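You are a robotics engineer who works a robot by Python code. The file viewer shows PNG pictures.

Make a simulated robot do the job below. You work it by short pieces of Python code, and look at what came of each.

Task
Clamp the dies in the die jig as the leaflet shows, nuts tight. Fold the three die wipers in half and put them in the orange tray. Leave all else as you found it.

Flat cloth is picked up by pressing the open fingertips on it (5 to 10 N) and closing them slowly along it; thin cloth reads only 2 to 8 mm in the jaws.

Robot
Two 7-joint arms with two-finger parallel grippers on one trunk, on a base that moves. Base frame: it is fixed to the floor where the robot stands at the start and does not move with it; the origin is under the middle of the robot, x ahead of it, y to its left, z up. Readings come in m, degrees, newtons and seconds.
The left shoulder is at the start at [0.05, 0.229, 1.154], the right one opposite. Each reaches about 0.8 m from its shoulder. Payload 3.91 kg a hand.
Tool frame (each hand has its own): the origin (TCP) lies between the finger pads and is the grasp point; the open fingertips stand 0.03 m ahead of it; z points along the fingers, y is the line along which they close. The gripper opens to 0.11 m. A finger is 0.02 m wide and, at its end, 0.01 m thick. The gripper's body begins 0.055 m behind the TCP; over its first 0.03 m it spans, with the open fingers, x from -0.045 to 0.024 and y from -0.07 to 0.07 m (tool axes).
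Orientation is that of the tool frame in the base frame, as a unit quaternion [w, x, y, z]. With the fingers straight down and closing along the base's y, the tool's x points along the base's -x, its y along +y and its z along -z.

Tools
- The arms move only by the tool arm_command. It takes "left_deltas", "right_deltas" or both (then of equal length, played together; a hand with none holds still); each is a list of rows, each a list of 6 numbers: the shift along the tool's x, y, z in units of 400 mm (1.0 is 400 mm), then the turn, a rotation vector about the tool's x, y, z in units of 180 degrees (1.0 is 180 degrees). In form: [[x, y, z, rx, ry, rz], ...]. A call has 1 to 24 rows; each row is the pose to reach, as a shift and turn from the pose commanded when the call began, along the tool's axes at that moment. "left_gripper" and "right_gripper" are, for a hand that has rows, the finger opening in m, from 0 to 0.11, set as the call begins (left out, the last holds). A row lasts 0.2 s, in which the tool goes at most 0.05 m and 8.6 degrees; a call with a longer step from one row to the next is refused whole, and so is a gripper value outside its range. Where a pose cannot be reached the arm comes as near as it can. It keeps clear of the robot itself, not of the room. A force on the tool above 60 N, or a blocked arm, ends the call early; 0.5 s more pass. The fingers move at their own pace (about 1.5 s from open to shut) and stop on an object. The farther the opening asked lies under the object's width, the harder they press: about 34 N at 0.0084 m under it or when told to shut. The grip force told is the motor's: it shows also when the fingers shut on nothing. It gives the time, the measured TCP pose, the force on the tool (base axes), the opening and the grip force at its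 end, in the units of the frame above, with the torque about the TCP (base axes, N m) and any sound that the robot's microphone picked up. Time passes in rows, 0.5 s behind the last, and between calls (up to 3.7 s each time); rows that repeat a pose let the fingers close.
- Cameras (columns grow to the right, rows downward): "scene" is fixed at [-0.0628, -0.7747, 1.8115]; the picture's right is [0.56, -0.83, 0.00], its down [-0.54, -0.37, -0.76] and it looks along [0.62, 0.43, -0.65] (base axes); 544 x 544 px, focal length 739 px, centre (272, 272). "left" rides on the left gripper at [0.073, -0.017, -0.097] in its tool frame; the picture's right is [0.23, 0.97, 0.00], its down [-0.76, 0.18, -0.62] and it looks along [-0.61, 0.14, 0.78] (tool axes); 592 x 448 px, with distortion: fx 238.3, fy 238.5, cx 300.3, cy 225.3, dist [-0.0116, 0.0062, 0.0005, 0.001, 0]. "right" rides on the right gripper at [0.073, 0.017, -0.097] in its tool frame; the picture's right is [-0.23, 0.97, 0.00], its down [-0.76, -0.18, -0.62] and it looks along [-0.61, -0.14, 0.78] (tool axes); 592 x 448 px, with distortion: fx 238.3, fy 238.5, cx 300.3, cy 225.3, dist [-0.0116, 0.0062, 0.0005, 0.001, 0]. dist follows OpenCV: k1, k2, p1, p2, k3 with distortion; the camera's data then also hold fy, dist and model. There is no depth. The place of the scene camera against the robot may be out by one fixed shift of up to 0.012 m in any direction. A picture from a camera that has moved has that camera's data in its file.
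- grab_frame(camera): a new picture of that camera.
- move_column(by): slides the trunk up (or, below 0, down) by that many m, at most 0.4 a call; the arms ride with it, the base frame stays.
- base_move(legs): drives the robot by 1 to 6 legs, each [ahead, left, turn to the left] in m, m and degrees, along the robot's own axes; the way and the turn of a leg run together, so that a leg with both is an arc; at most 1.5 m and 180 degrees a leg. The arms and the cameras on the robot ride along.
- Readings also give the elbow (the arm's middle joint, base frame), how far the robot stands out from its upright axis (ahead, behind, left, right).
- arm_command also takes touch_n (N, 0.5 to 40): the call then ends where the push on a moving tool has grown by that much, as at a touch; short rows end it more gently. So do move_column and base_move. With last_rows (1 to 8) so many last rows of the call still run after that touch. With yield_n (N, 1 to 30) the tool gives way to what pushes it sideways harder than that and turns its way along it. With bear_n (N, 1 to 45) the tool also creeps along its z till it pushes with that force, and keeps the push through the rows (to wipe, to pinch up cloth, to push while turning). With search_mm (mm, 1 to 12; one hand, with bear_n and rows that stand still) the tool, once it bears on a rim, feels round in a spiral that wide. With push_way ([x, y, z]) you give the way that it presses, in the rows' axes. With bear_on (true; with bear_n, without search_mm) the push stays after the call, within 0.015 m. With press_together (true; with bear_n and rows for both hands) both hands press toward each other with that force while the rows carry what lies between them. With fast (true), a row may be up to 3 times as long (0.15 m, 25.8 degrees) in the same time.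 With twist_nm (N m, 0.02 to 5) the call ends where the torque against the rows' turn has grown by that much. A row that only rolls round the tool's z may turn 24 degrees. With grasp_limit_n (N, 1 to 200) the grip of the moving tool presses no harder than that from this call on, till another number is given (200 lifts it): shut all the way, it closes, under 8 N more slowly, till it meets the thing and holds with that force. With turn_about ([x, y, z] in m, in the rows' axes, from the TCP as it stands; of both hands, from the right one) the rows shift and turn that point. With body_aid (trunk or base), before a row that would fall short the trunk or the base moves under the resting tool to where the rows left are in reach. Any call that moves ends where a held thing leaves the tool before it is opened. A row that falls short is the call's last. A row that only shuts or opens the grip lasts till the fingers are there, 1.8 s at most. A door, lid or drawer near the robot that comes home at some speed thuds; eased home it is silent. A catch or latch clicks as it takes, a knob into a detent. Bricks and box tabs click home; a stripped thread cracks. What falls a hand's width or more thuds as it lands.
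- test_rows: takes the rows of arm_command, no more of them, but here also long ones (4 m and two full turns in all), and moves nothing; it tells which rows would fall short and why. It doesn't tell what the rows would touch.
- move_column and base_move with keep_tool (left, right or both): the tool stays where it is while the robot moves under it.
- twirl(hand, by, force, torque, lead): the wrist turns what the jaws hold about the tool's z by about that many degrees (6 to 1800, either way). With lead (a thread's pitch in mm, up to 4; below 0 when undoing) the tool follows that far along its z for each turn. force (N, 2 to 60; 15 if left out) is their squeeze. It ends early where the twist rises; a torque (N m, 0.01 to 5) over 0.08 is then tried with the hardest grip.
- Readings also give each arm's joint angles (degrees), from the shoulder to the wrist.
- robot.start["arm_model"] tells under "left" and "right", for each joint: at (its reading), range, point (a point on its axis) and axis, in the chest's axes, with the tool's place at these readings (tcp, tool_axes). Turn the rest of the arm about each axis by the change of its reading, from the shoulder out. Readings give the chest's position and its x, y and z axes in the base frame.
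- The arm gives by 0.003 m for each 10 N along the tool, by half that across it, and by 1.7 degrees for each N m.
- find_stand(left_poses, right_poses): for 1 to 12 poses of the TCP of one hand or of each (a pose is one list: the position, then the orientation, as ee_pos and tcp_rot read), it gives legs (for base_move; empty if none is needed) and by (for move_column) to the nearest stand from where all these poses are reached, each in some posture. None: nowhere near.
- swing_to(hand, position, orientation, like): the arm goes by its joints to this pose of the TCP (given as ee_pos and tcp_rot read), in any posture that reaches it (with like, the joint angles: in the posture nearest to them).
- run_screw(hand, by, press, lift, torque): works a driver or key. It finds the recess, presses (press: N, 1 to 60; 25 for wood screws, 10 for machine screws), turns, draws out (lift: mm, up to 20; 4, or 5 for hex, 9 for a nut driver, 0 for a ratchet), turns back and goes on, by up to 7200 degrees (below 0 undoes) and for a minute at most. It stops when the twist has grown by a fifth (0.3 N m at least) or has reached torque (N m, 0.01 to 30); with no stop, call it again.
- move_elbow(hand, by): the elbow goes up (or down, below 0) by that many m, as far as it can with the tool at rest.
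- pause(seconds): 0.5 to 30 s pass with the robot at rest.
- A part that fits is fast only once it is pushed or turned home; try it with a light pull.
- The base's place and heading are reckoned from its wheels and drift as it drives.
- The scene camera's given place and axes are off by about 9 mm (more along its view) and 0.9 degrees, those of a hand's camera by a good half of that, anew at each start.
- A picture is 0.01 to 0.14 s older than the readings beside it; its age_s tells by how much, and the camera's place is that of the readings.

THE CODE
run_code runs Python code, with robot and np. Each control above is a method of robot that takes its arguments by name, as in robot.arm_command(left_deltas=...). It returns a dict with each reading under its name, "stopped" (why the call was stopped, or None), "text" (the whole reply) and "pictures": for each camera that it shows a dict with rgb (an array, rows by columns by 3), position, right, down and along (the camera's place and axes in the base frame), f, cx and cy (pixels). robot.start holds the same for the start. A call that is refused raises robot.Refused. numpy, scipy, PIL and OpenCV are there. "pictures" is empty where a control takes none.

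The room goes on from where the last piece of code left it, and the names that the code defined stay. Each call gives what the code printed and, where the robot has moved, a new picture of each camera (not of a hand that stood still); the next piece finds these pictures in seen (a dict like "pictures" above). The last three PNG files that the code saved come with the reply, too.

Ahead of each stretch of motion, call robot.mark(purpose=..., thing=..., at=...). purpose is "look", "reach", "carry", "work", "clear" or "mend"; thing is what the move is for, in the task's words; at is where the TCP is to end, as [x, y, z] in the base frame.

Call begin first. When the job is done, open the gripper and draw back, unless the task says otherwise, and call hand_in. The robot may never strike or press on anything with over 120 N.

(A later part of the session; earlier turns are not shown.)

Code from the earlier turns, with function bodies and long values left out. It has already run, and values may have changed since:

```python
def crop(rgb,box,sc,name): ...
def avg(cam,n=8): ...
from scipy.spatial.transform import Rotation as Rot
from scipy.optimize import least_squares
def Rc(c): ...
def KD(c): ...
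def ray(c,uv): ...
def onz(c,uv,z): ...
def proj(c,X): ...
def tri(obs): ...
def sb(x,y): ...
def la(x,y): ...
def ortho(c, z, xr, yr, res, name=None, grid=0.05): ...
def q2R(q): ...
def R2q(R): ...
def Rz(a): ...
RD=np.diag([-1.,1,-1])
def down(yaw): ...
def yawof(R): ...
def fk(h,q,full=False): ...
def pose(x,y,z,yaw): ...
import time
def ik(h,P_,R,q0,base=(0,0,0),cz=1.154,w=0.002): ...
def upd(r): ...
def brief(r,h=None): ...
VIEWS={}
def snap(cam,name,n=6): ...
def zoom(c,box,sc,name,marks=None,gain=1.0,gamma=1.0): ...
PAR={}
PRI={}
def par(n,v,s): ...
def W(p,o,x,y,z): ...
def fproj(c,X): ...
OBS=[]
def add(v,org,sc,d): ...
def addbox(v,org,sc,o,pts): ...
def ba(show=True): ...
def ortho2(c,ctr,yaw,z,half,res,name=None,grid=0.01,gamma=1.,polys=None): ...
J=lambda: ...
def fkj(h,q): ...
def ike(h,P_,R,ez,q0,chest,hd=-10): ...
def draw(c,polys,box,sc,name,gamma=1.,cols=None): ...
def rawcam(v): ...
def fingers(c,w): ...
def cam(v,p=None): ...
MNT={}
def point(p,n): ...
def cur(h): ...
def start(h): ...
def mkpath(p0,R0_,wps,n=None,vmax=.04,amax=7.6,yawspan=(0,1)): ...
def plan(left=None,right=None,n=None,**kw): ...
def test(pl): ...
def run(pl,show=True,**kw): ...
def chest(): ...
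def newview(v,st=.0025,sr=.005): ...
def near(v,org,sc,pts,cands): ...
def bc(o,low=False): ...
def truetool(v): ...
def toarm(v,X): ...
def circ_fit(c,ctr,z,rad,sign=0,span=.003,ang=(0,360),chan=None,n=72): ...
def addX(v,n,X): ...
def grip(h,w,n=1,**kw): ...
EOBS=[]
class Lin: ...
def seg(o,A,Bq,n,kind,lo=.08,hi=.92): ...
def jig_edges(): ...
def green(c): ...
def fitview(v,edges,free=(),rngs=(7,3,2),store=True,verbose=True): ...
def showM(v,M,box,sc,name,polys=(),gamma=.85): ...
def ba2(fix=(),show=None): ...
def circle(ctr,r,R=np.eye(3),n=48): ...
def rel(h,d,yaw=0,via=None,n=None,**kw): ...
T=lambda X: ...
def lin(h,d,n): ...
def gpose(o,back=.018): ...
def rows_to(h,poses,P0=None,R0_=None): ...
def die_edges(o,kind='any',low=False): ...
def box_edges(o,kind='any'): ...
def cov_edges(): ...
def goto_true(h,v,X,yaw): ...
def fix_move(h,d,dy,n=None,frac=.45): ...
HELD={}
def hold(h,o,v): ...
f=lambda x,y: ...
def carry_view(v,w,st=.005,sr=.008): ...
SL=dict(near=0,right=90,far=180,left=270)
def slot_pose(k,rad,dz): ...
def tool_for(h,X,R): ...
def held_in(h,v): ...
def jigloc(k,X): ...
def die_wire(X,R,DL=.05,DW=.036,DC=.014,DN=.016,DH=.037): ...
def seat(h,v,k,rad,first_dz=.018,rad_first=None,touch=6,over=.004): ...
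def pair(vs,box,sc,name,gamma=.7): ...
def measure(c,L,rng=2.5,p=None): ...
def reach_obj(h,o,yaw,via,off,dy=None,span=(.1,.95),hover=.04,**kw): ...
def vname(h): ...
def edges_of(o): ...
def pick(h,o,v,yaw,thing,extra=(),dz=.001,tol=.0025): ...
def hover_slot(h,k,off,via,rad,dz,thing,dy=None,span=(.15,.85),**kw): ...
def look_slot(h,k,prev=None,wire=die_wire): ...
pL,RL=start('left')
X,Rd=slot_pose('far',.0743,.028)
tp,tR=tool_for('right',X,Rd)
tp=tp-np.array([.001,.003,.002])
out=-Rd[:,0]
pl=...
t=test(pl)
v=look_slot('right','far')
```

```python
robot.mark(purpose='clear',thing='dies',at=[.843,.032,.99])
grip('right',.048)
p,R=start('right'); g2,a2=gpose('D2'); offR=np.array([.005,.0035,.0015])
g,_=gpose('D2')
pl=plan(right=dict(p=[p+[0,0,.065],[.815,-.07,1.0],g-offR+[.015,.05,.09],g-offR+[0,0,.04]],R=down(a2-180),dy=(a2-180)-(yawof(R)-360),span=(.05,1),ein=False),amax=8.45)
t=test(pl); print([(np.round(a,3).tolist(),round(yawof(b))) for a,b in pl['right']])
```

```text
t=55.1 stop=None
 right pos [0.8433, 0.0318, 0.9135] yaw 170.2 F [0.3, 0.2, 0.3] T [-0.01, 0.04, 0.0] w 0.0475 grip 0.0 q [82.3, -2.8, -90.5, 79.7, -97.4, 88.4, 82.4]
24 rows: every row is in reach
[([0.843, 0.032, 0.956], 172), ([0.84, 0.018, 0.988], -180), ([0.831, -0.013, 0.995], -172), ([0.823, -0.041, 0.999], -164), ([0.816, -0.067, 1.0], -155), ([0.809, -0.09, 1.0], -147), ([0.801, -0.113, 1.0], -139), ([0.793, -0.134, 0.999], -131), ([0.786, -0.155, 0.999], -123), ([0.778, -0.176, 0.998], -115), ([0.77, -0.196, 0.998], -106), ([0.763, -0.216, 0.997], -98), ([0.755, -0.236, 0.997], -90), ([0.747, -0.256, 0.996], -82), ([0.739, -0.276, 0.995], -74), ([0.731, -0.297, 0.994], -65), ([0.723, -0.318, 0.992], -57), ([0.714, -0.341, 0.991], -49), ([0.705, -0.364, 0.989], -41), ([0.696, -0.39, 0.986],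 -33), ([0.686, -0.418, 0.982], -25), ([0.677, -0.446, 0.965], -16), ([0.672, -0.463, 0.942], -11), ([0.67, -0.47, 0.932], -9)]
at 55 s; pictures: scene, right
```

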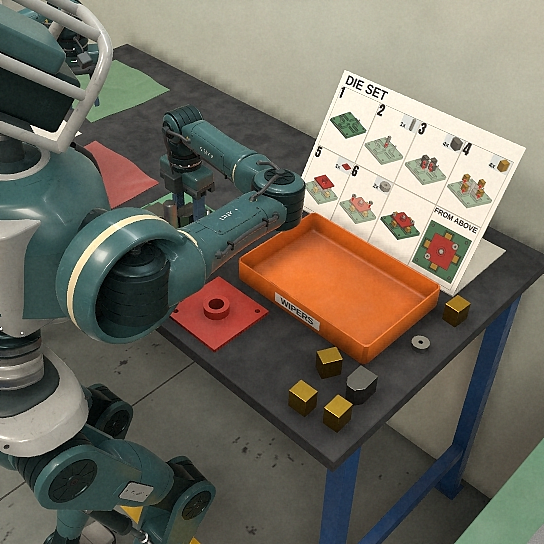

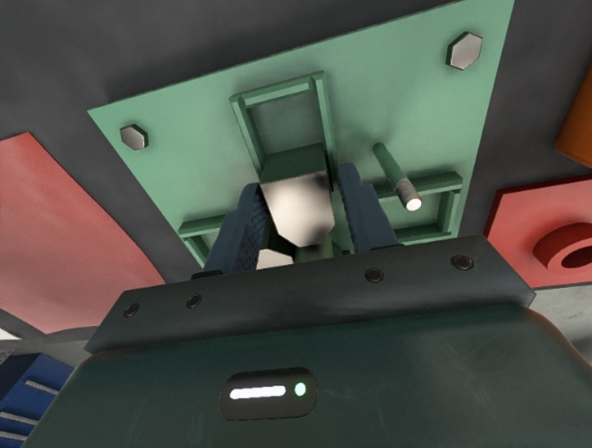

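```python
robot.mark(purpose='reach',thing='dies',at=[float(a) for a in g-offR])
run(pl)
def look_obj(h,objs,off=None,rngs=(9,5,3,2)):
    v=vname(h); snap(h,v); newview(v,.004,.005)
    if off is not None:
        for i in range(3): PAR[f'{v}_vt{i}']=off[i]; PRI[f'{v}_vt{i}']=(off[i],.003)
    E=[]
    for o in objs: E+=jig_edges() if o=='jig' else cov_edges() if o=='cov' else edges_of(o)
    M=fitview(v,E,rngs=rngs); showM(v,M,(130,20,490,280),3.4,'a.png'); return v
v=look_obj('right',['D2','b1','b3'],offR)
print(goto_true('right',v,g,a2-180))
```

```text
right off by [-0.0028  0.0002 -0.0005]
t=60.4 stop=None
 right pos [0.6675, -0.4698, 0.9313] yaw -8.9 F [0.5, -0.2, 0.2] T [0.01, 0.06, 0.01] w 0.0475 grip 0.0 q [72.3, 93.4, -79.7, 119.9, -92.9, 82.9, -154.2]
R27 n 123 med px 0.26 offset [0.0046 0.0047 0.0006] rot deg [-0.1387  0.6055 -0.4747]
(array([ 0.0032, -0.0014, -0.0386]), np.float64(0.6379483852532815))
at 60 s; pictures: scene, right, a.png
```

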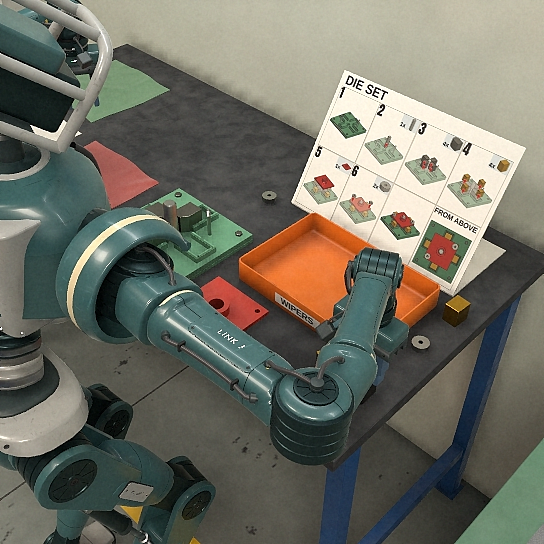

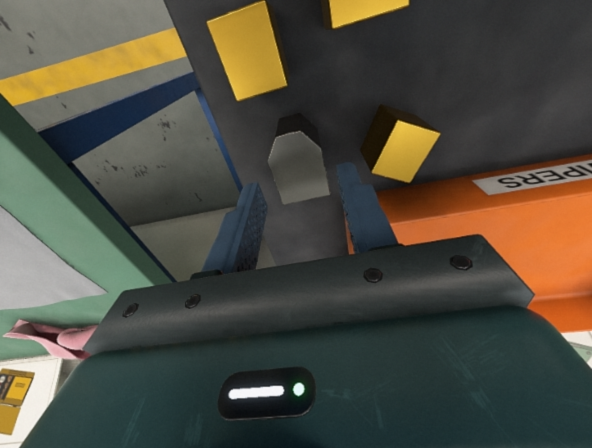

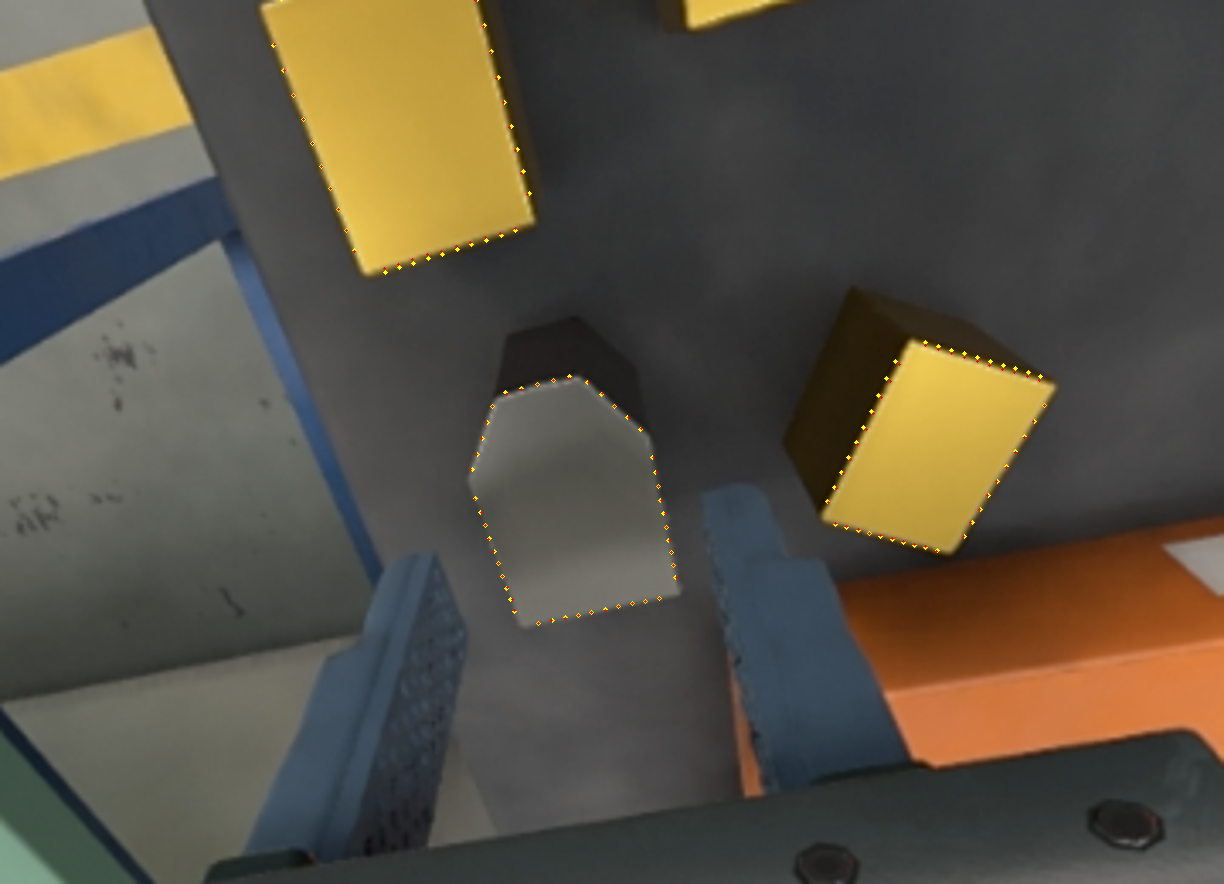

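```python
w,w2=pick('right','D2',v,a2-180,'dies',extra=edges_of('b1')+edges_of('b3'))
p,R=start('right')
v=hover_slot('right','right',np.array([.003,.0025,.002]),lambda tp,out:[p+[0,0,.045],[.71,-.33,.985],tp+out*.035+[-.003,0,.04]],.0743,.028,'dies',span=(.1,.8))
```

```text
right off by [-0.0029  0.0002 -0.0004]
t=61.5 stop=None
 right pos [0.6706, -0.4712, 0.8939] yaw -8.4 F [0.0, 0.1, 0.4] T [-0.01, 0.01, 0.0] w 0.0475 grip 0.1 q [68.4, 91.5, -82.7, 117.9, -96.5, 77.0, -154.4]
R28 n 102 med px 0.19 offset [ 0.0047  0.0044 -0.001 ] rot deg [ 1.1503 -0.8229  0.562 ]
in tool [ 0.      0.0003 -0.0014] -0.9608025857328641
t=62.3 stop=None
 right pos [0.6709, -0.4706, 0.8939] yaw -8.4 F [0.1, 0.4, 0.2] T [-0.04, 0.03, 0.0] w 0.0356 grip 34.2 q [68.3, 91.4, -82.7, 118.0, -96.5, 77.1, -154.2]
17 rows: every row is in reach
[[0.673, -0.471, 0.916], [0.676, -0.46, 0.954], [0.686, -0.422, 0.97], [0.695, -0.389, 0.978], [0.703, -0.359, 0.983], [0.71, -0.331, 0.985], [0.716, -0.305, 0.985], [0.723, -0.278, 0.985], [0.729, -0.252, 0.985], [0.736, -0.224, 0.984], [0.743, -0.195, 0.984], [0.751, -0.161, 0.983], [0.761, -0.121, 0.982], [0.771, -0.079, 0.98], [0.781, -0.039, 0.973], [0.786, -0.021, 0.949], [0.787, -0.015, 0.938]]
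t=66.2 stop=None
 right pos [0.7861, -0.015, 0.9369] yaw -99.4 F [0.1, -0.3, -5.1] T [-0.01, 0.02, 0.01] w 0.0356 grip 34.5 q [82.3, 8.3, -87.8, 100.9, -97.4, 92.8, 1.7]
R30 n 98 med px 0.09 offset [0.0022 0.0033 0.0016] rot deg [ 0.6865  0.2819 -0.1431]
held in slot frame [-0.0727  0.0033  0.0265] rot err [ 1.3004  1.157  -0.5022]
at 66 s; pictures: scene, right, b.png, a.png
```

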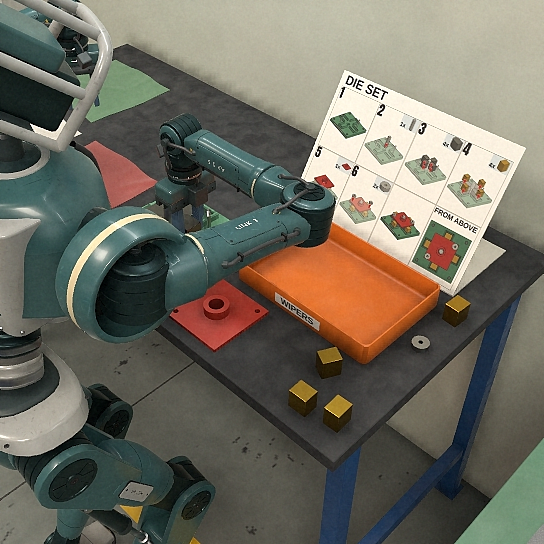

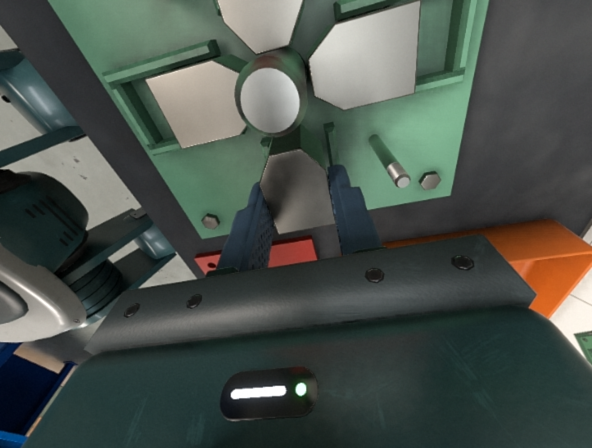

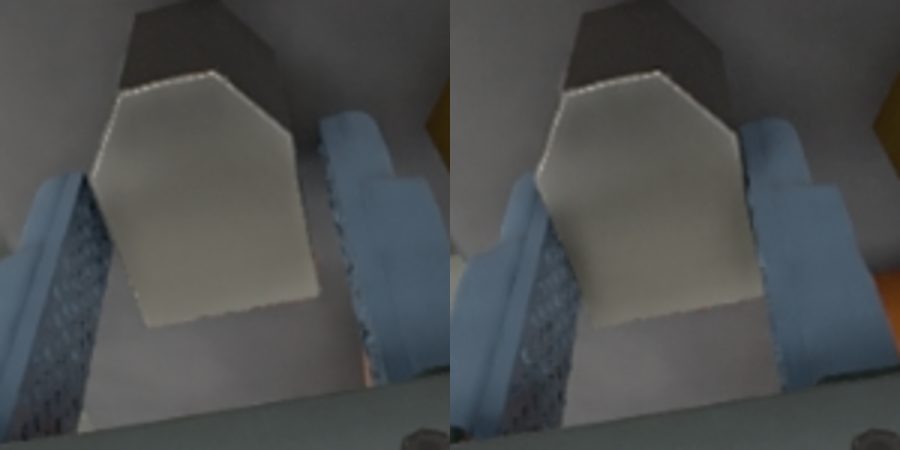

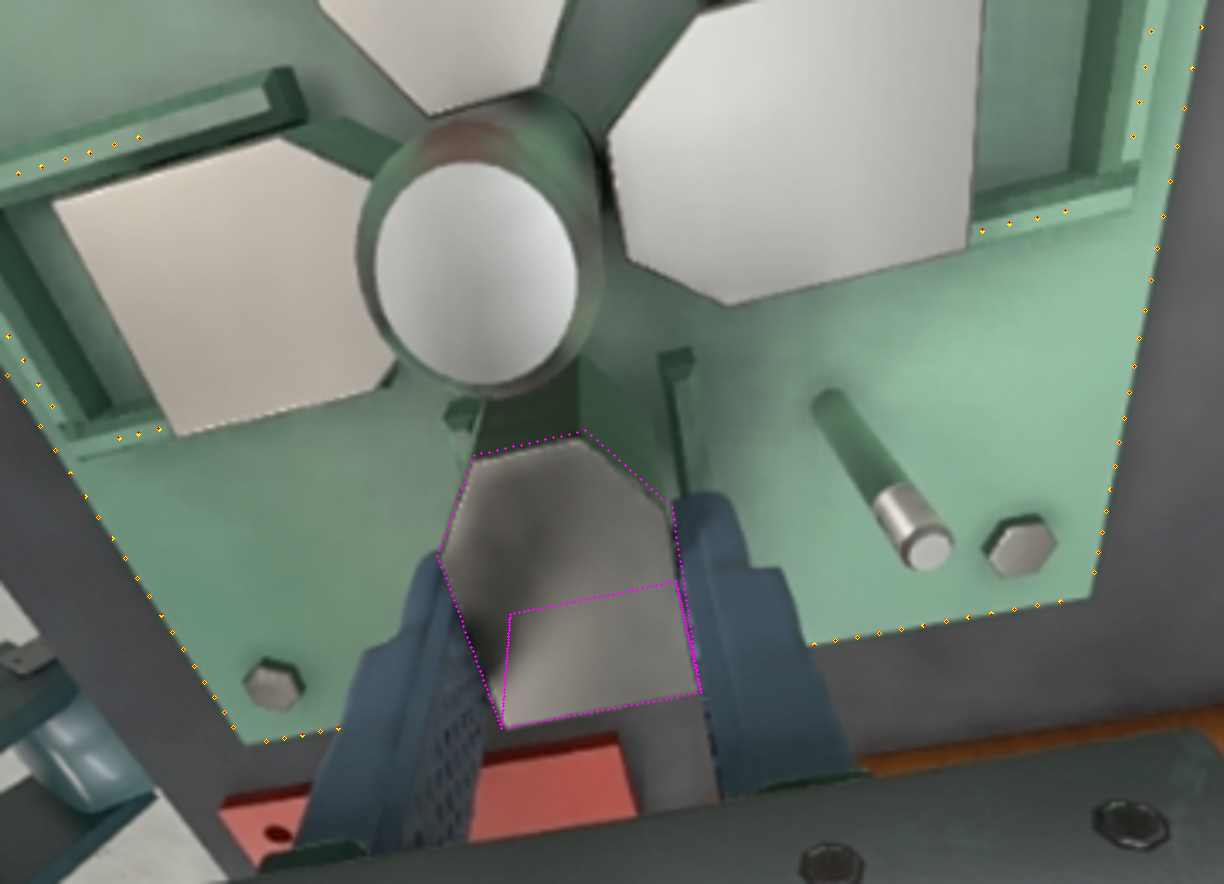

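```python
def refit_held(h,v,kind='D',more=None):
    c=VIEWS[v]; tm,Rm=MNT[h]; t,Rh=HELD[h]; tp=np.array([0,0,PAR['zt']+t[2]]); Rw=RD@Rm
    n='H'+v; VIEWS[n]=dict(c,position=tp+RD@tm,right=Rw[:,0],down=Rw[:,1],along=Rw[:,2],tp=tp,tR=RD)
    for i,s in enumerate((1e-6,1e-6,.002)): par(f'{n}_vt{i}',0,s)
    for i,s in enumerate((.002,.005,1e-6)): par(f'{n}_vr{i}',0,s)
    o=kind+'h'; X=RD@t; a=np.arctan2(*(RD@Rh)[[1,0],0]); a=np.round(a/(np.pi/2))*np.pi/2
    par(o+'_x',X[0],.003);par(o+'_y',0,.0007);par(o+'_a',a,.006)
    E=(die_edges(o,'any') if kind=='D' else box_edges(o,'any'))
    E=[e for e in E if abs(e.T(PAR)[0][1])>.3]   # edges along the pads are hidden by them
    if more: E+=more(o)
    M=fitview(n,E,free=(o+'_x',o+'_y',o+'_a'),rngs=(4,2.5,2),store=False)
    old=HELD[h]; hold(h,o,n); print('held',old[0],'->',HELD[h][0],'yaw',np.degrees(PAR[o+'_a'])); return n,M
n,M=refit_held('right',v); showM(n,M,(240,120,360,260),6,'a.png',gamma=.7)
X,Rh=held_in('right',v); print(jigloc('right',X),np.degrees(Rot.from_matrix(Rh@slot_pose('right',0,0)[1].T).as_rotvec()))
ortho2(cam(v),*J(),PAR['zj']+PAR['DH']+.001,.08,.00016,'b.png')
```

```text
HR30 n 25 med px 0.12 offset [-0.      0.      0.0014] rot deg [ 0.0107 -0.0458 -0.    ]
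held [-0.0173 -0.0009  0.0469] -> [-0.0188 -0.0002  0.0483] yaw 180.19806826179862
[-0.0742  0.0025  0.0251] [0.3981 0.1476 0.6625]
at 66 s; pictures: a.png, b.png
```

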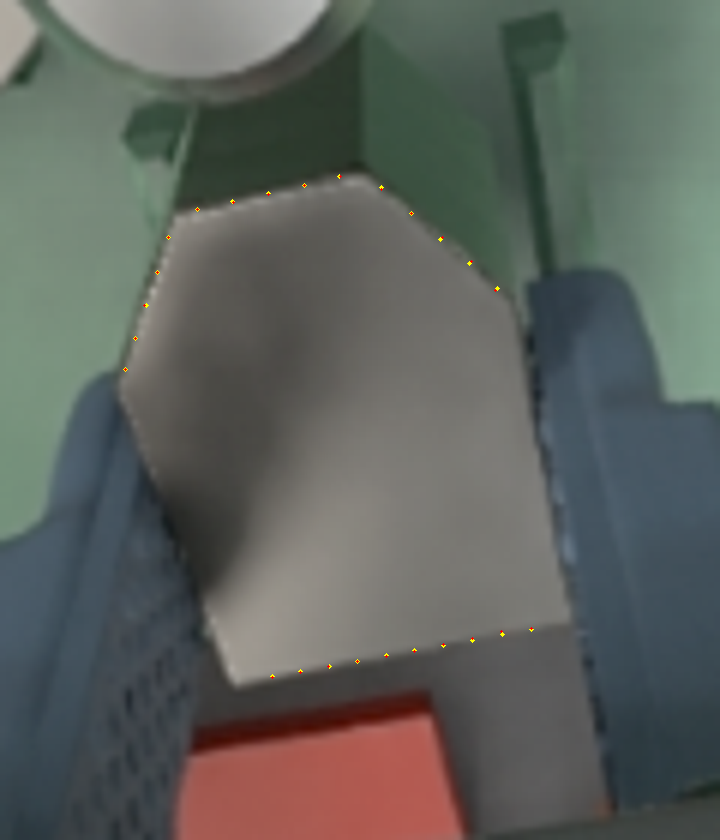

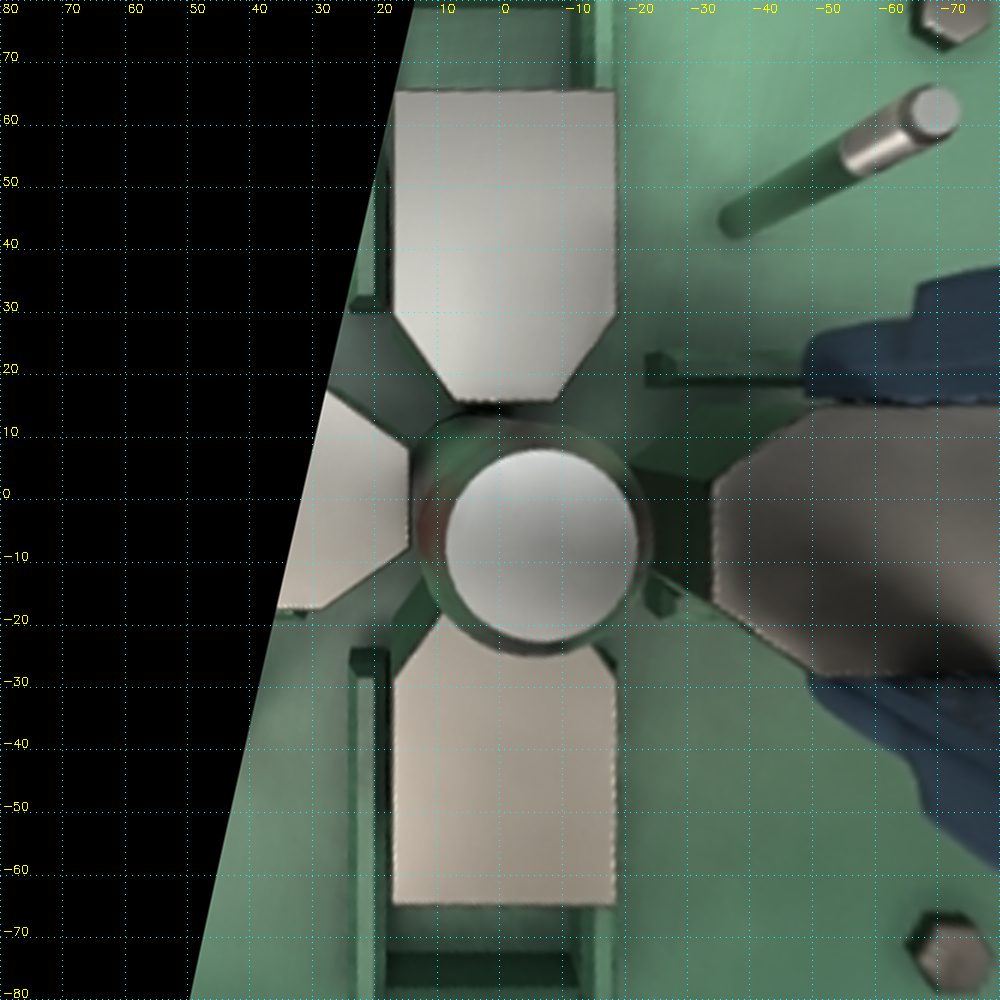

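```python
robot.mark(purpose='carry',thing='dies',at=[.790,-.003,.914])
r=seat('right',v,'right',.0643,first_dz=.020,over=.003)
v2=look_slot('right','right',v)
```

```text
right off by [-0.0008 -0.0001  0.0044]
t=68.3 stop=stopped in row 6 (right hand): the force on the tool changed by as much as was asked; the commanded pose now lies on the row's line, as far along as the tool got
 right pos [0.7907, -0.0062, 0.914] yaw -99.8 F [0.2, 0.0, -4.7] T [-0.03, 0.04, 0.0] w 0.0356 grip 34.0 q [80.4, 6.5, -89.8, 98.0, -99.8, 90.8, 1.3]
height over floor at stop 0.001398650367673615
R31 n 119 med px 0.1 offset [0.0025 0.0035 0.0016] rot deg [ 0.6744  0.4362 -0.1884]
held in slot frame [-0.0645 -0.0005  0.0022] rot err [0.2973 0.231  0.2071]
at 68 s; pictures: scene, right, a.png
```

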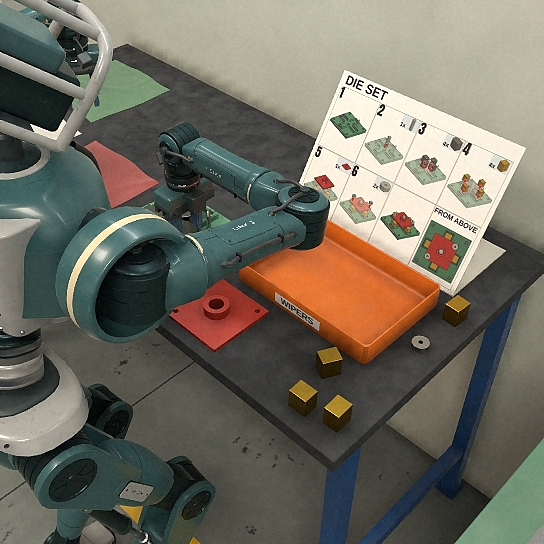

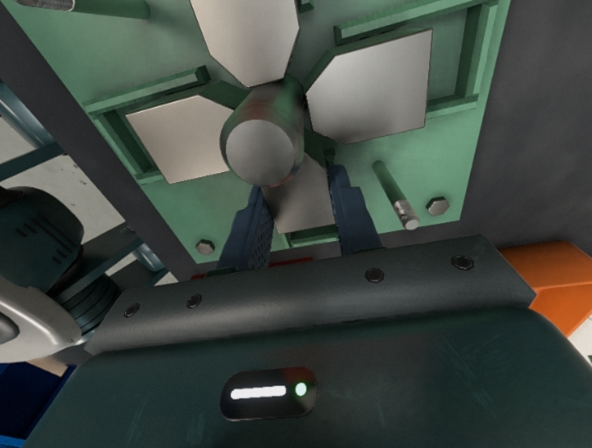

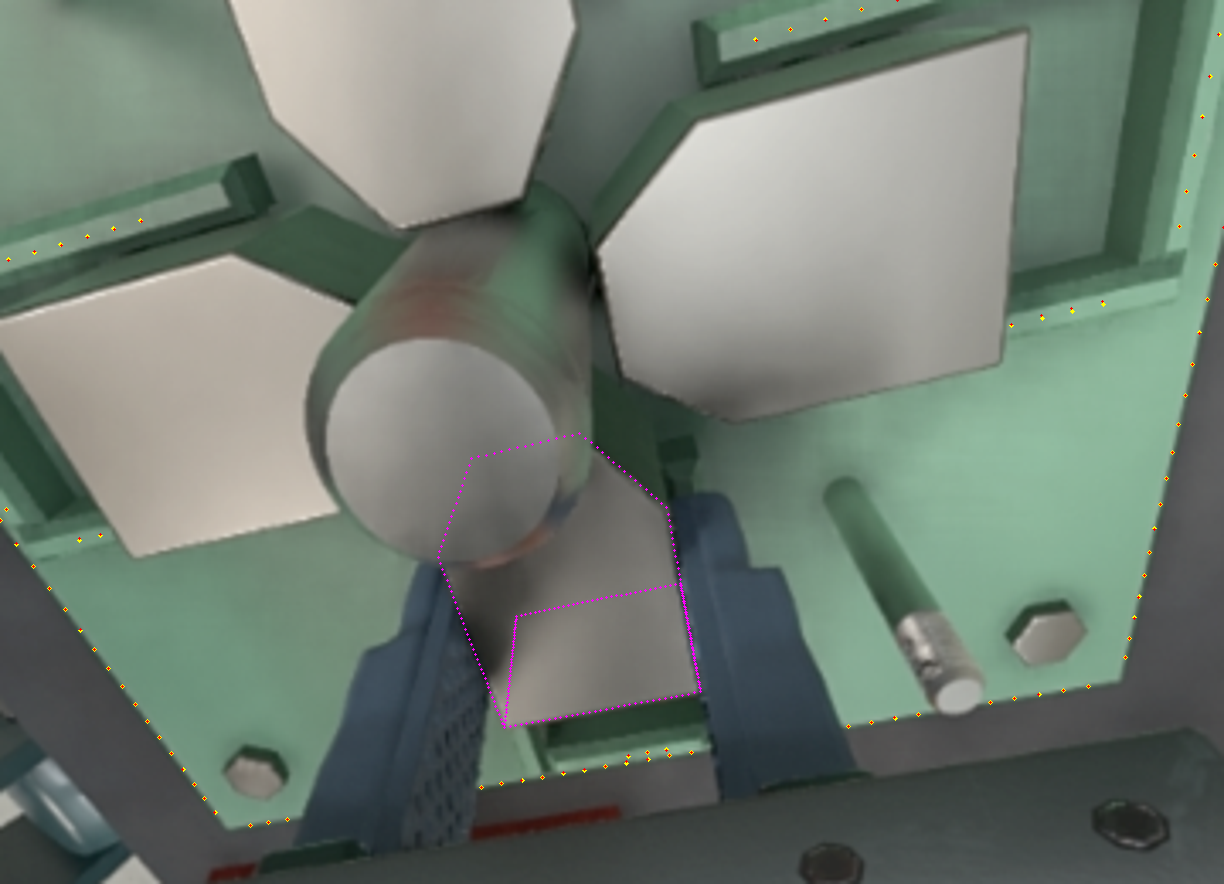

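```python
robot.mark(purpose='clear',thing='dies',at=[.791,-.01,.98])
grip('right',.05)
p,R=start('right'); g,a=gpose('b4'); offR=np.array([.004,.004,.002])
pl=plan(right=dict(p=[p+[0,0,.06],[.815,-.12,.995],g-offR+[-.015,.06,.085],g-offR+[0,0,.04]],R=down(a-180)))
t=test(pl); assert 'every row' in t; print([np.round(a_,3).tolist() for a_,b in pl['right']])
robot.mark(purpose='reach',thing='brass blocks of the die set',at=[float(x) for x in g-offR])
run(pl); v=look_obj('right',['b4'],offR,rngs=(12,7,3,2)); print(goto_true('right',v,g,a-180))
```

```text
t=69.3 stop=None
 right pos [0.7909, -0.0061, 0.9141] yaw -99.8 F [0.2, -0.2, 0.5] T [0.02, 0.03, 0.0] w 0.0497 grip 0.1 q [80.4, 6.5, -89.9, 98.0, -99.8, 90.8, 1.3]
16 rows: every row is in reach
[[0.791, -0.006, 0.935], [0.791, -0.008, 0.978], [0.8, -0.048, 0.989], [0.808, -0.09, 0.994], [0.818, -0.131, 0.995], [0.828, -0.173, 0.995], [0.838, -0.214, 0.994], [0.849, -0.255, 0.992], [0.86, -0.297, 0.991], [0.871, -0.338, 0.989], [0.882, -0.379, 0.986], [0.893, -0.42, 0.982], [0.904, -0.461, 0.977], [0.913, -0.499, 0.961], [0.919, -0.52, 0.941], [0.921, -0.528, 0.931]]
  right off by [-0.0024 -0.001  -0.0049]
t=72.9 stop=None
 right pos [0.9182, -0.5295, 0.9264] yaw -105.3 F [0.0, -0.1, -0.3] T [0.01, 0.0, -0.01] w 0.0497 grip 0.1 q [81.6, 43.8, -79.9, 46.0, -96.9, 89.0, -82.9]
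R32 n 40 med px 0.13 offset [0.0088 0.0059 0.0054] rot deg [ 0.3098  0.0327 -0.7221]
(array([-0.0024, -0.0009, -0.0385]), np.float64(0.9953330054452465))
at 73 s; pictures: scene, right, a.png
```

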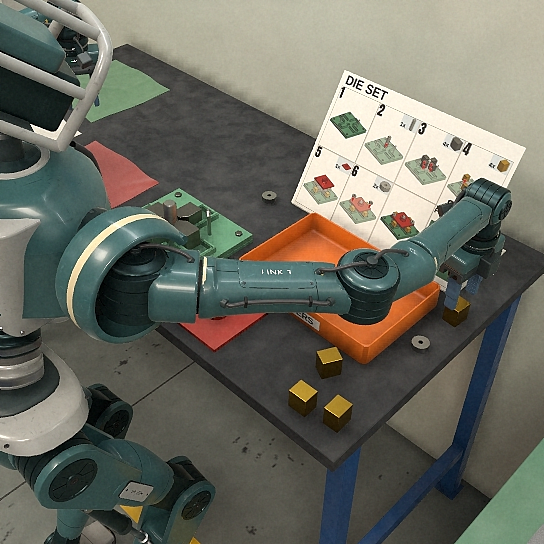

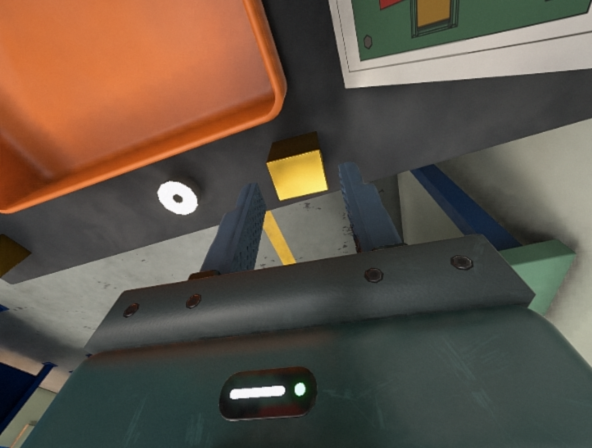

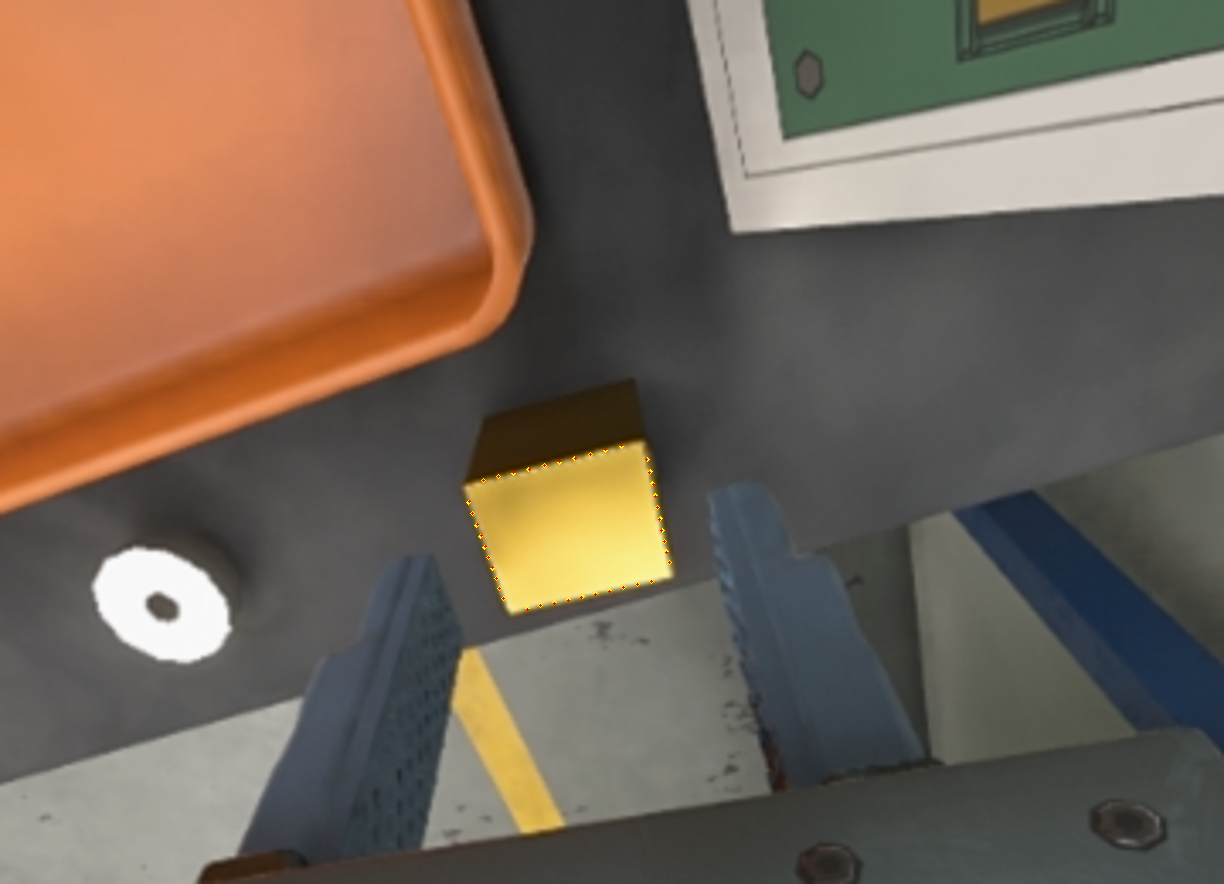

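```python
t0=time.time()
fr=[o+'_'+k for o in('b1','b2','b3') for k in 'xya']
fitview('R2',jig_edges()+cov_edges()+sum([edges_of(o) for o in('b1','b2','b3','D1','D2')],[]),rngs=(2,2))
fitview('R8',cov_edges()+jig_edges()+sum([edges_of(o) for o in('b1','b2','b3','D1')],[]),rngs=(4,2))
fitview('R27',sum([edges_of(o) for o in('b1','b2','b3','D2')],[]),rngs=(3,2))
fitview('R28',sum([edges_of(o) for o in('b1','b2','b3','D2')],[]),rngs=(3,2))
PAR_bak=dict(PAR)
used={o[0] for o in OBS}|{e[0] for e in EOBS}
fix=[n for n in PAR if ('_v' in n and n.split('_')[0] not in used) or n[:3] in('Dh_','bh_','D7_')]
ba2(fix=fix,show=('BL','BW','BH','DL','DW','DH','DC','DN','zt','zj','CH','CT','cs','RE','RC','RH','JH','right_t','right_r','left_t','left_r','b4','cov','jig'))
for w_ in('R8','R27','R28',v): print(w_,truetool(w_)[0]-VIEWS[w_]['tp'])
print(time.time()-t0)
```

```text
R2 n 366 med px 0.13 offset [ 0.0011  0.0035 -0.0004] rot deg [-0.0485 -0.0865 -0.0665]
R8 n 257 med px 0.23 offset [0.0046 0.0026 0.0003] rot deg [ 0.7782 -0.5937 -0.1472]
R27 n 133 med px 0.24 offset [0.0051 0.0046 0.0005] rot deg [-0.1303  1.147  -0.5933]
R28 n 104 med px 0.19 offset [ 0.0047  0.0044 -0.001 ] rot deg [ 1.1551 -0.8586  0.5725]
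ba2 med 0.2089590159838401
{'left_t0': -0.0017, 'left_r0': -0.0014, 'left_t1': -0.0057, 'left_r1': 0.0053, 'left_t2': 0.0022, 'left_r2': -0.0048, 'right_t0': -0.001, 'right_r0': -0.0044, 'right_t1': -0.0, 'right_r1': -0.0022, 'right_t2': -0.0036, 'right_r2': -0.0009, 'zt': 0.8469, 'zj': 0.865, 'JH': 0.115, 'DL': 0.0493, 'DW': 0.0353, 'DC': 0.0138, 'DN': 0.0155, 'DH': 0.0377, 'BL': 0.0294, 'BW': 0.0353, 'BH': 0.0374, 'CH': 0.0681, 'CT': 0.0061, 'cs': 0.0531, 'jig_x': 0.798, 'jig_y': 0.0428, 'jig_a': -0.1737, 'cov_x': 0.6824, 'cov_y': -0.1576, 'cov_a': -0.1732, 'b4_x': 0.9221, 'b4_y': -0.5236, 'b4_a': 1.3224, 'RC': 0.0222, 'RH': 0.0141, 'RE': 0.0996}
R8 [0.0026 0.0029 0.0004]
R27 [0.0027 0.0047 0.0003]
R28 [0.0028 0.0047 0.0002]
R32 [0.0054 0.0052 0.0026]
53.3312873840332
at 73 s; pictures: none, as the robot has not moved
```

```python
fitview(v,edges_of('b4'),rngs=(3,2))
g,a=gpose('b4')
w,w2=pick('right','b4',v,a-180,'brass blocks of the die set')
def orient_held(h,outer):
    t,Rh=HELD[h]
    if (Rh[0,0]<0)!=outer: HELD[h]=(t,Rh@Rz(180))
def box_wire(X,R,L=.03,Wd=.036,H=.038):
    P2=np.array([[-1,-1],[1,-1],[1,1],[-1,1],[-1,-1]])*[L/2,Wd/2]
    top=np.c_[P2,np.full(5,H)]@R.T+X; bot=np.c_[P2,np.zeros(5)]@R.T+X
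    return [top,bot]+[[top[i],bot[i]] for i in range(4)]
orient_held('right',True); n,M=refit_held('right',w2,'b'); print(HELD['right'])
showM(n,M,(240,120,360,260),5,'c.png',gamma=.8)
p,R=start('right'); X,Rd=slot_pose('left',.087,.028); tp,tR=tool_for('right',X,Rd); tp=tp-[.001,.003,.002]; out=-Rd[:,0]
pl=plan(right=dict(p=[p+[0,0,.045],[.90,-.40,.985],[.885,-.05,1.005],tp+out*.004+[.005,0,.05],tp],R=down(yawof(tR))))
t=test(pl); print([np.round(a_,3).tolist() for a_,b in pl['right']])
```

```text
R32 n 40 med px 0.12 offset [0.0054 0.0051 0.0025] rot deg [ 0.2968  0.0347 -0.1277]
t=74.0 stop=None
 right pos [0.9166, -0.5285, 0.8931] yaw -104.1 F [0.0, -0.2, 0.1] T [0.03, 0.02, -0.01] w 0.0497 grip 0.1 q [78.2, 43.2, -80.2, 45.1, -96.9, 85.4, -84.5]
R33 n 40 med px 0.13 offset [0.0056 0.0053 0.0028] rot deg [ 0.392  -0.1869 -0.206 ]
in tool [-0.0005 -0.0001  0.001 ] 0.03179357015818596
t=74.8 stop=None
 right pos [0.917, -0.5284, 0.8933] yaw -104.0 F [1.1, -0.2, 0.5] T [0.01, 0.05, -0.01] w 0.0356 grip 33.7 q [78.2, 43.1, -80.2, 45.0, -96.9, 85.4, -84.5]
HR34 n 20 med px 0.05 offset [ 0.      0.     -0.0013] rot deg [ 0.0036  0.0297 -0.    ]
held [-0.0011  0.0002  0.049 ] -> [ 0.     -0.      0.0477] yaw 0.03419452064280636
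(array([ 0.    , -0.    ,  0.0477]), array([[-1.    ,  0.0006,  0.0005],
       [ 0.0006,  1.    ,  0.0001],
       [-0.0005,  0.0001, -1.    ]]))
20 rows: every row is in reach
[[0.917, -0.529, 0.914], [0.915, -0.518, 0.952], [0.909, -0.48, 0.968], [0.904, -0.439, 0.979], [0.9, -0.397, 0.985], [0.897, -0.355, 0.99], [0.896, -0.313, 0.994], [0.894, -0.271, 0.997], [0.893, -0.228, 0.999], [0.892, -0.186, 1.002], [0.891, -0.143, 1.003], [0.889, -0.101, 1.004], [0.886, -0.059, 1.005], [0.879, -0.017, 1.005], [0.867, 0.024, 1.003], [0.852, 0.064, 1.001], [0.835, 0.102, 0.997], [0.815, 0.129, 0.981], [0.812, 0.127, 0.951], [0.812, 0.125, 0.939]]
at 75 s; pictures: scene, right, b.png, c.png
```

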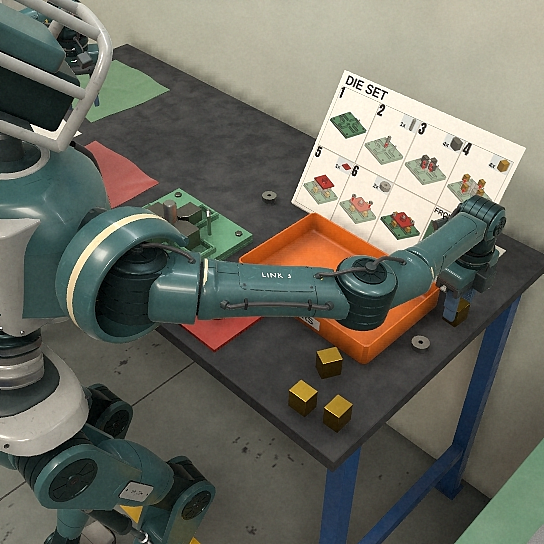

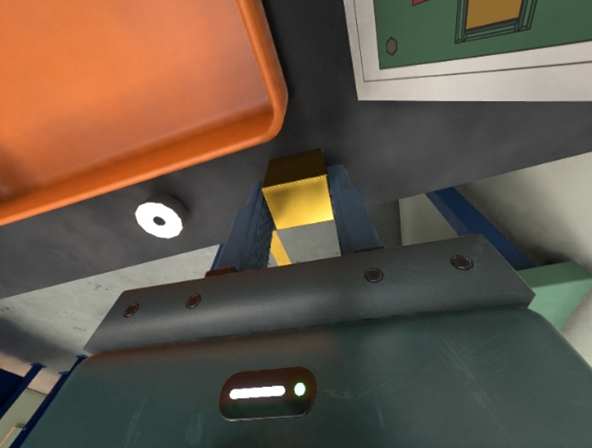

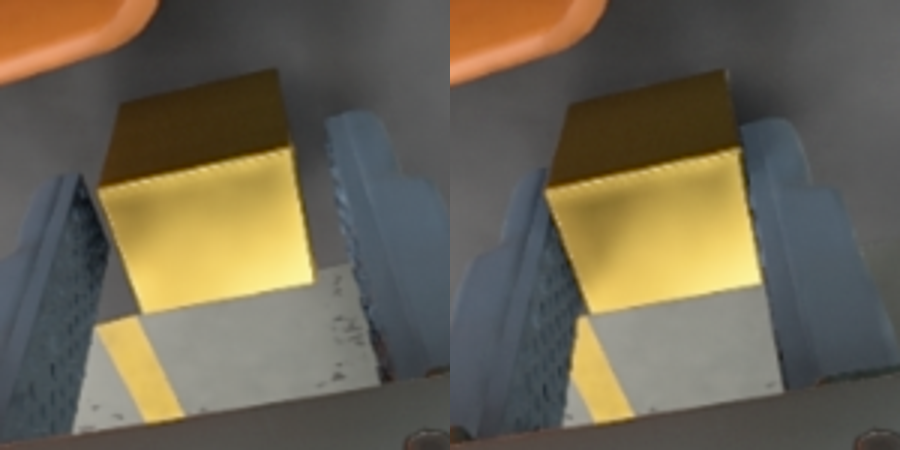

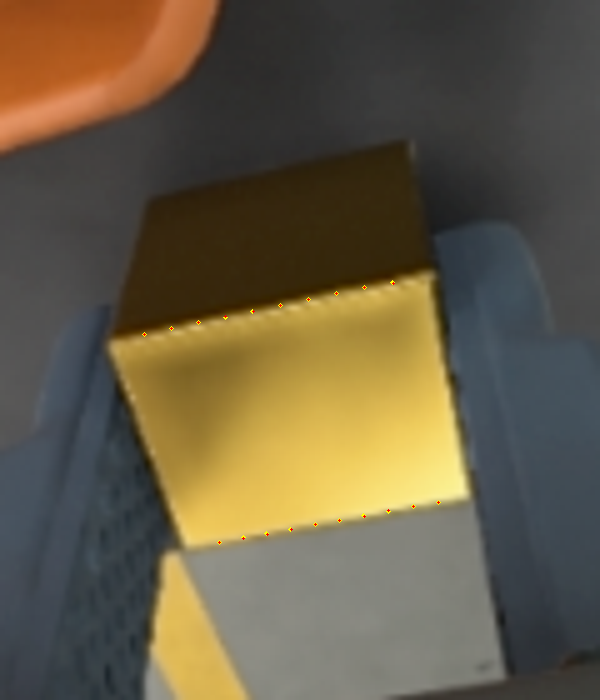

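```python
HELD['right']=(np.array([-.0005,0,.0483]),HELD['right'][1])
robot.mark(purpose='carry',thing='brass blocks of the die set',at=[.811,.119,.913])
run(pl); v=look_slot('right','left',wire=box_wire)
def die_back(v,k):
    """radial place of a seated die's back top edge, as seen in view v"""
    X,R=slot_pose(k,.0645,0); par('Ds_x',X[0],.002);par('Ds_y',X[1],.002);par('Ds_a',np.arctan2(R[1,0],R[0,0]),.02)
    E=die_edges('Ds','any')
    for e in E: e.t['zj']=e.t.pop('zt')
    c=cam(v); names=['Ds_x','Ds_y','Ds_a']
    for rng in(4,2):
        M=[a for a in[measure(c,L,rng) for L in E] if len(a[1])]
        def res(x):
            p=dict(PAR);p.update(zip(names,x)); return np.r_[np.concatenate([((fproj(c,L.X(p))-uv)*n).sum(1)/.4 for L,uv,n in M]),[(a-PRI[n][0])/PRI[n][1] for a,n in zip(x,names)]]
        PAR.update(zip(names,least_squares(res,[PAR[n] for n in names],x_scale=[.002,.002,.02],loss='cauchy').x))
    l=jigloc(k,W(PAR,'Ds',-.00035,0,PAR['zj'])); print(k,'die back',l,'yaw',(np.degrees(PAR['Ds_a']-PAR['jig_a'])-SL[k]+180)%360-180,'n',sum(len(a[1]) for a in M)); return -l[0]
for k in SL: die_back('R31',k) if k!='right' else 0
```

```text
t=79.2 stop=None
 right pos [0.8112, 0.1265, 0.9392] yaw -100.0 F [0.1, -0.1, -3.4] T [0.01, 0.02, 0.0] w 0.0356 grip 33.6 q [84.3, -18.8, -88.9, 69.4, -96.2, 90.9, -2.0]
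R35 n 92 med px 0.03 offset [-0.      0.0034  0.0011] rot deg [ 0.53    0.0799 -0.0539]
held in slot frame [-0.0879 -0.0022  0.027 ] rot err [ 0.4136  0.015  -0.0477]
near die back [-0.0655 -0.0007  0.    ] yaw 0.024015300463133826 n 35
far die back [-0.0658  0.0009  0.    ] yaw -0.07967334741690024 n 43
left die back [-0.0642  0.0005  0.    ] yaw -0.41104672068513537 n 20
at 79 s; pictures: scene, right, a.png
```

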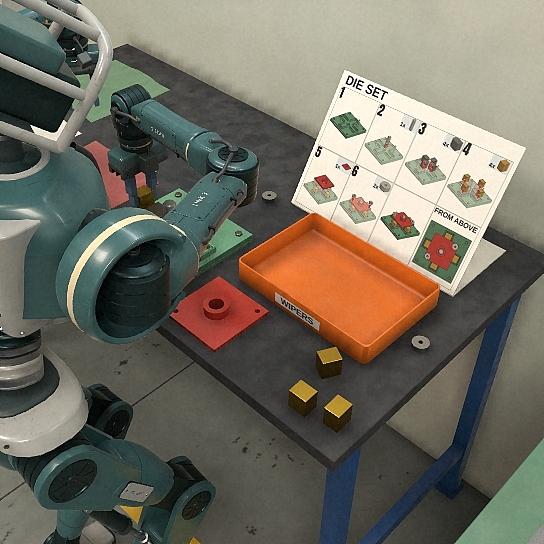

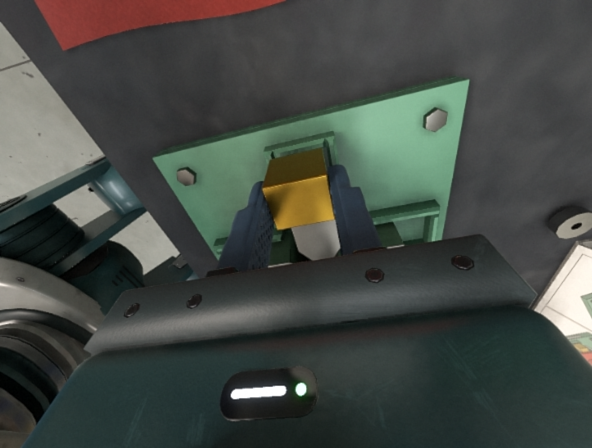

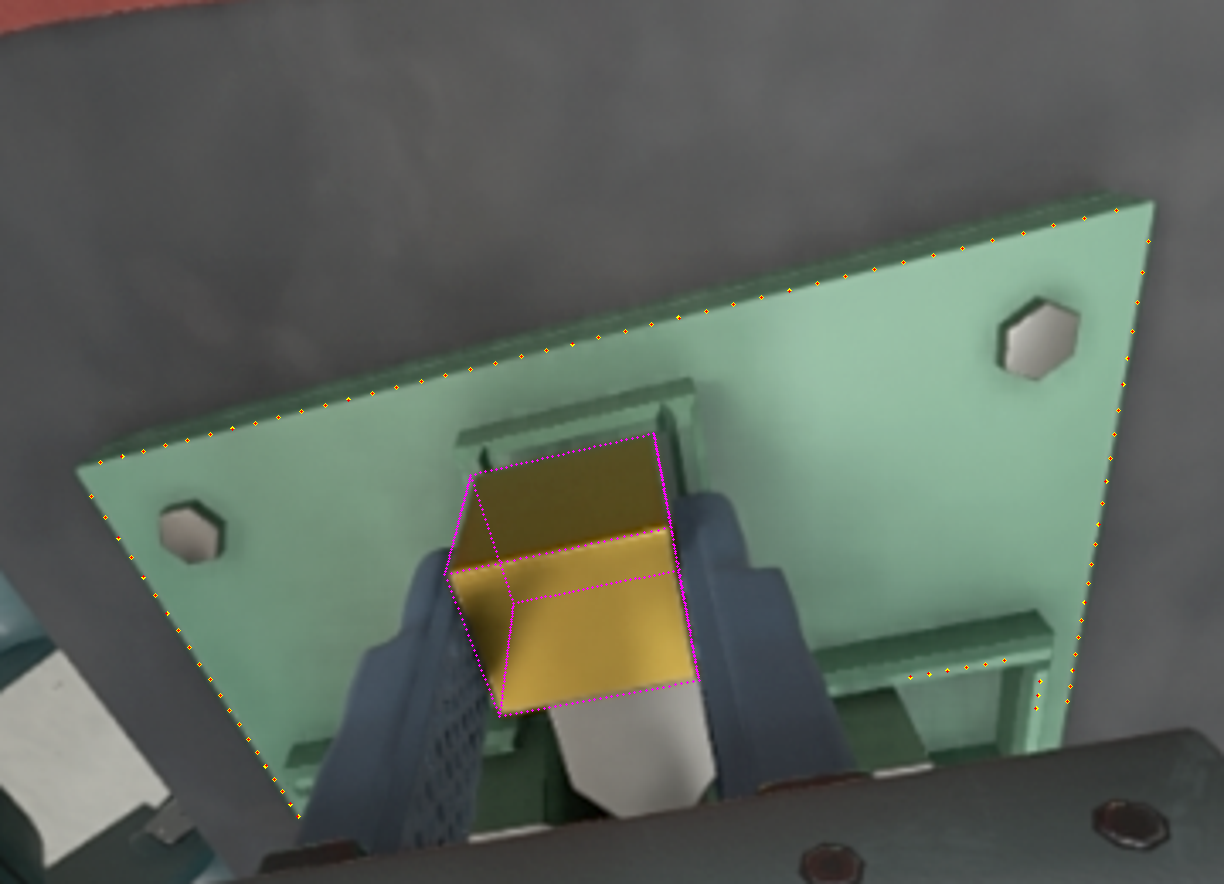

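```python
r=seat('right',v,'left',.0805,first_dz=.021,rad_first=.0805,over=.003,touch=7)
v2=look_slot('right','left',v,wire=box_wire)
```

```text
right off by [-0.0005  0.0003  0.0062]
t=81.4 stop=stopped in row 6 (right hand): the force on the tool changed by as much as was asked; the commanded pose now lies on the row's line, as far along as the tool got
 right pos [0.8124, 0.118, 0.9149] yaw -99.8 F [-0.2, -0.6, -2.1] T [0.06, -0.04, 0.0] w 0.0356 grip 34.5 q [82.1, -17.3, -91.2, 70.4, -97.7, 88.6, -2.1]
height over floor at stop 0.00319574160388314
R36 n 84 med px 0.01 offset [0.0002 0.0036 0.001 ] rot deg [ 0.5379  0.1228 -0.2425]
held in slot frame [-0.0801  0.0007  0.0026] rot err [ 0.4951 -0.0307 -0.0753]
at 81 s; pictures: scene, right, a.png
```

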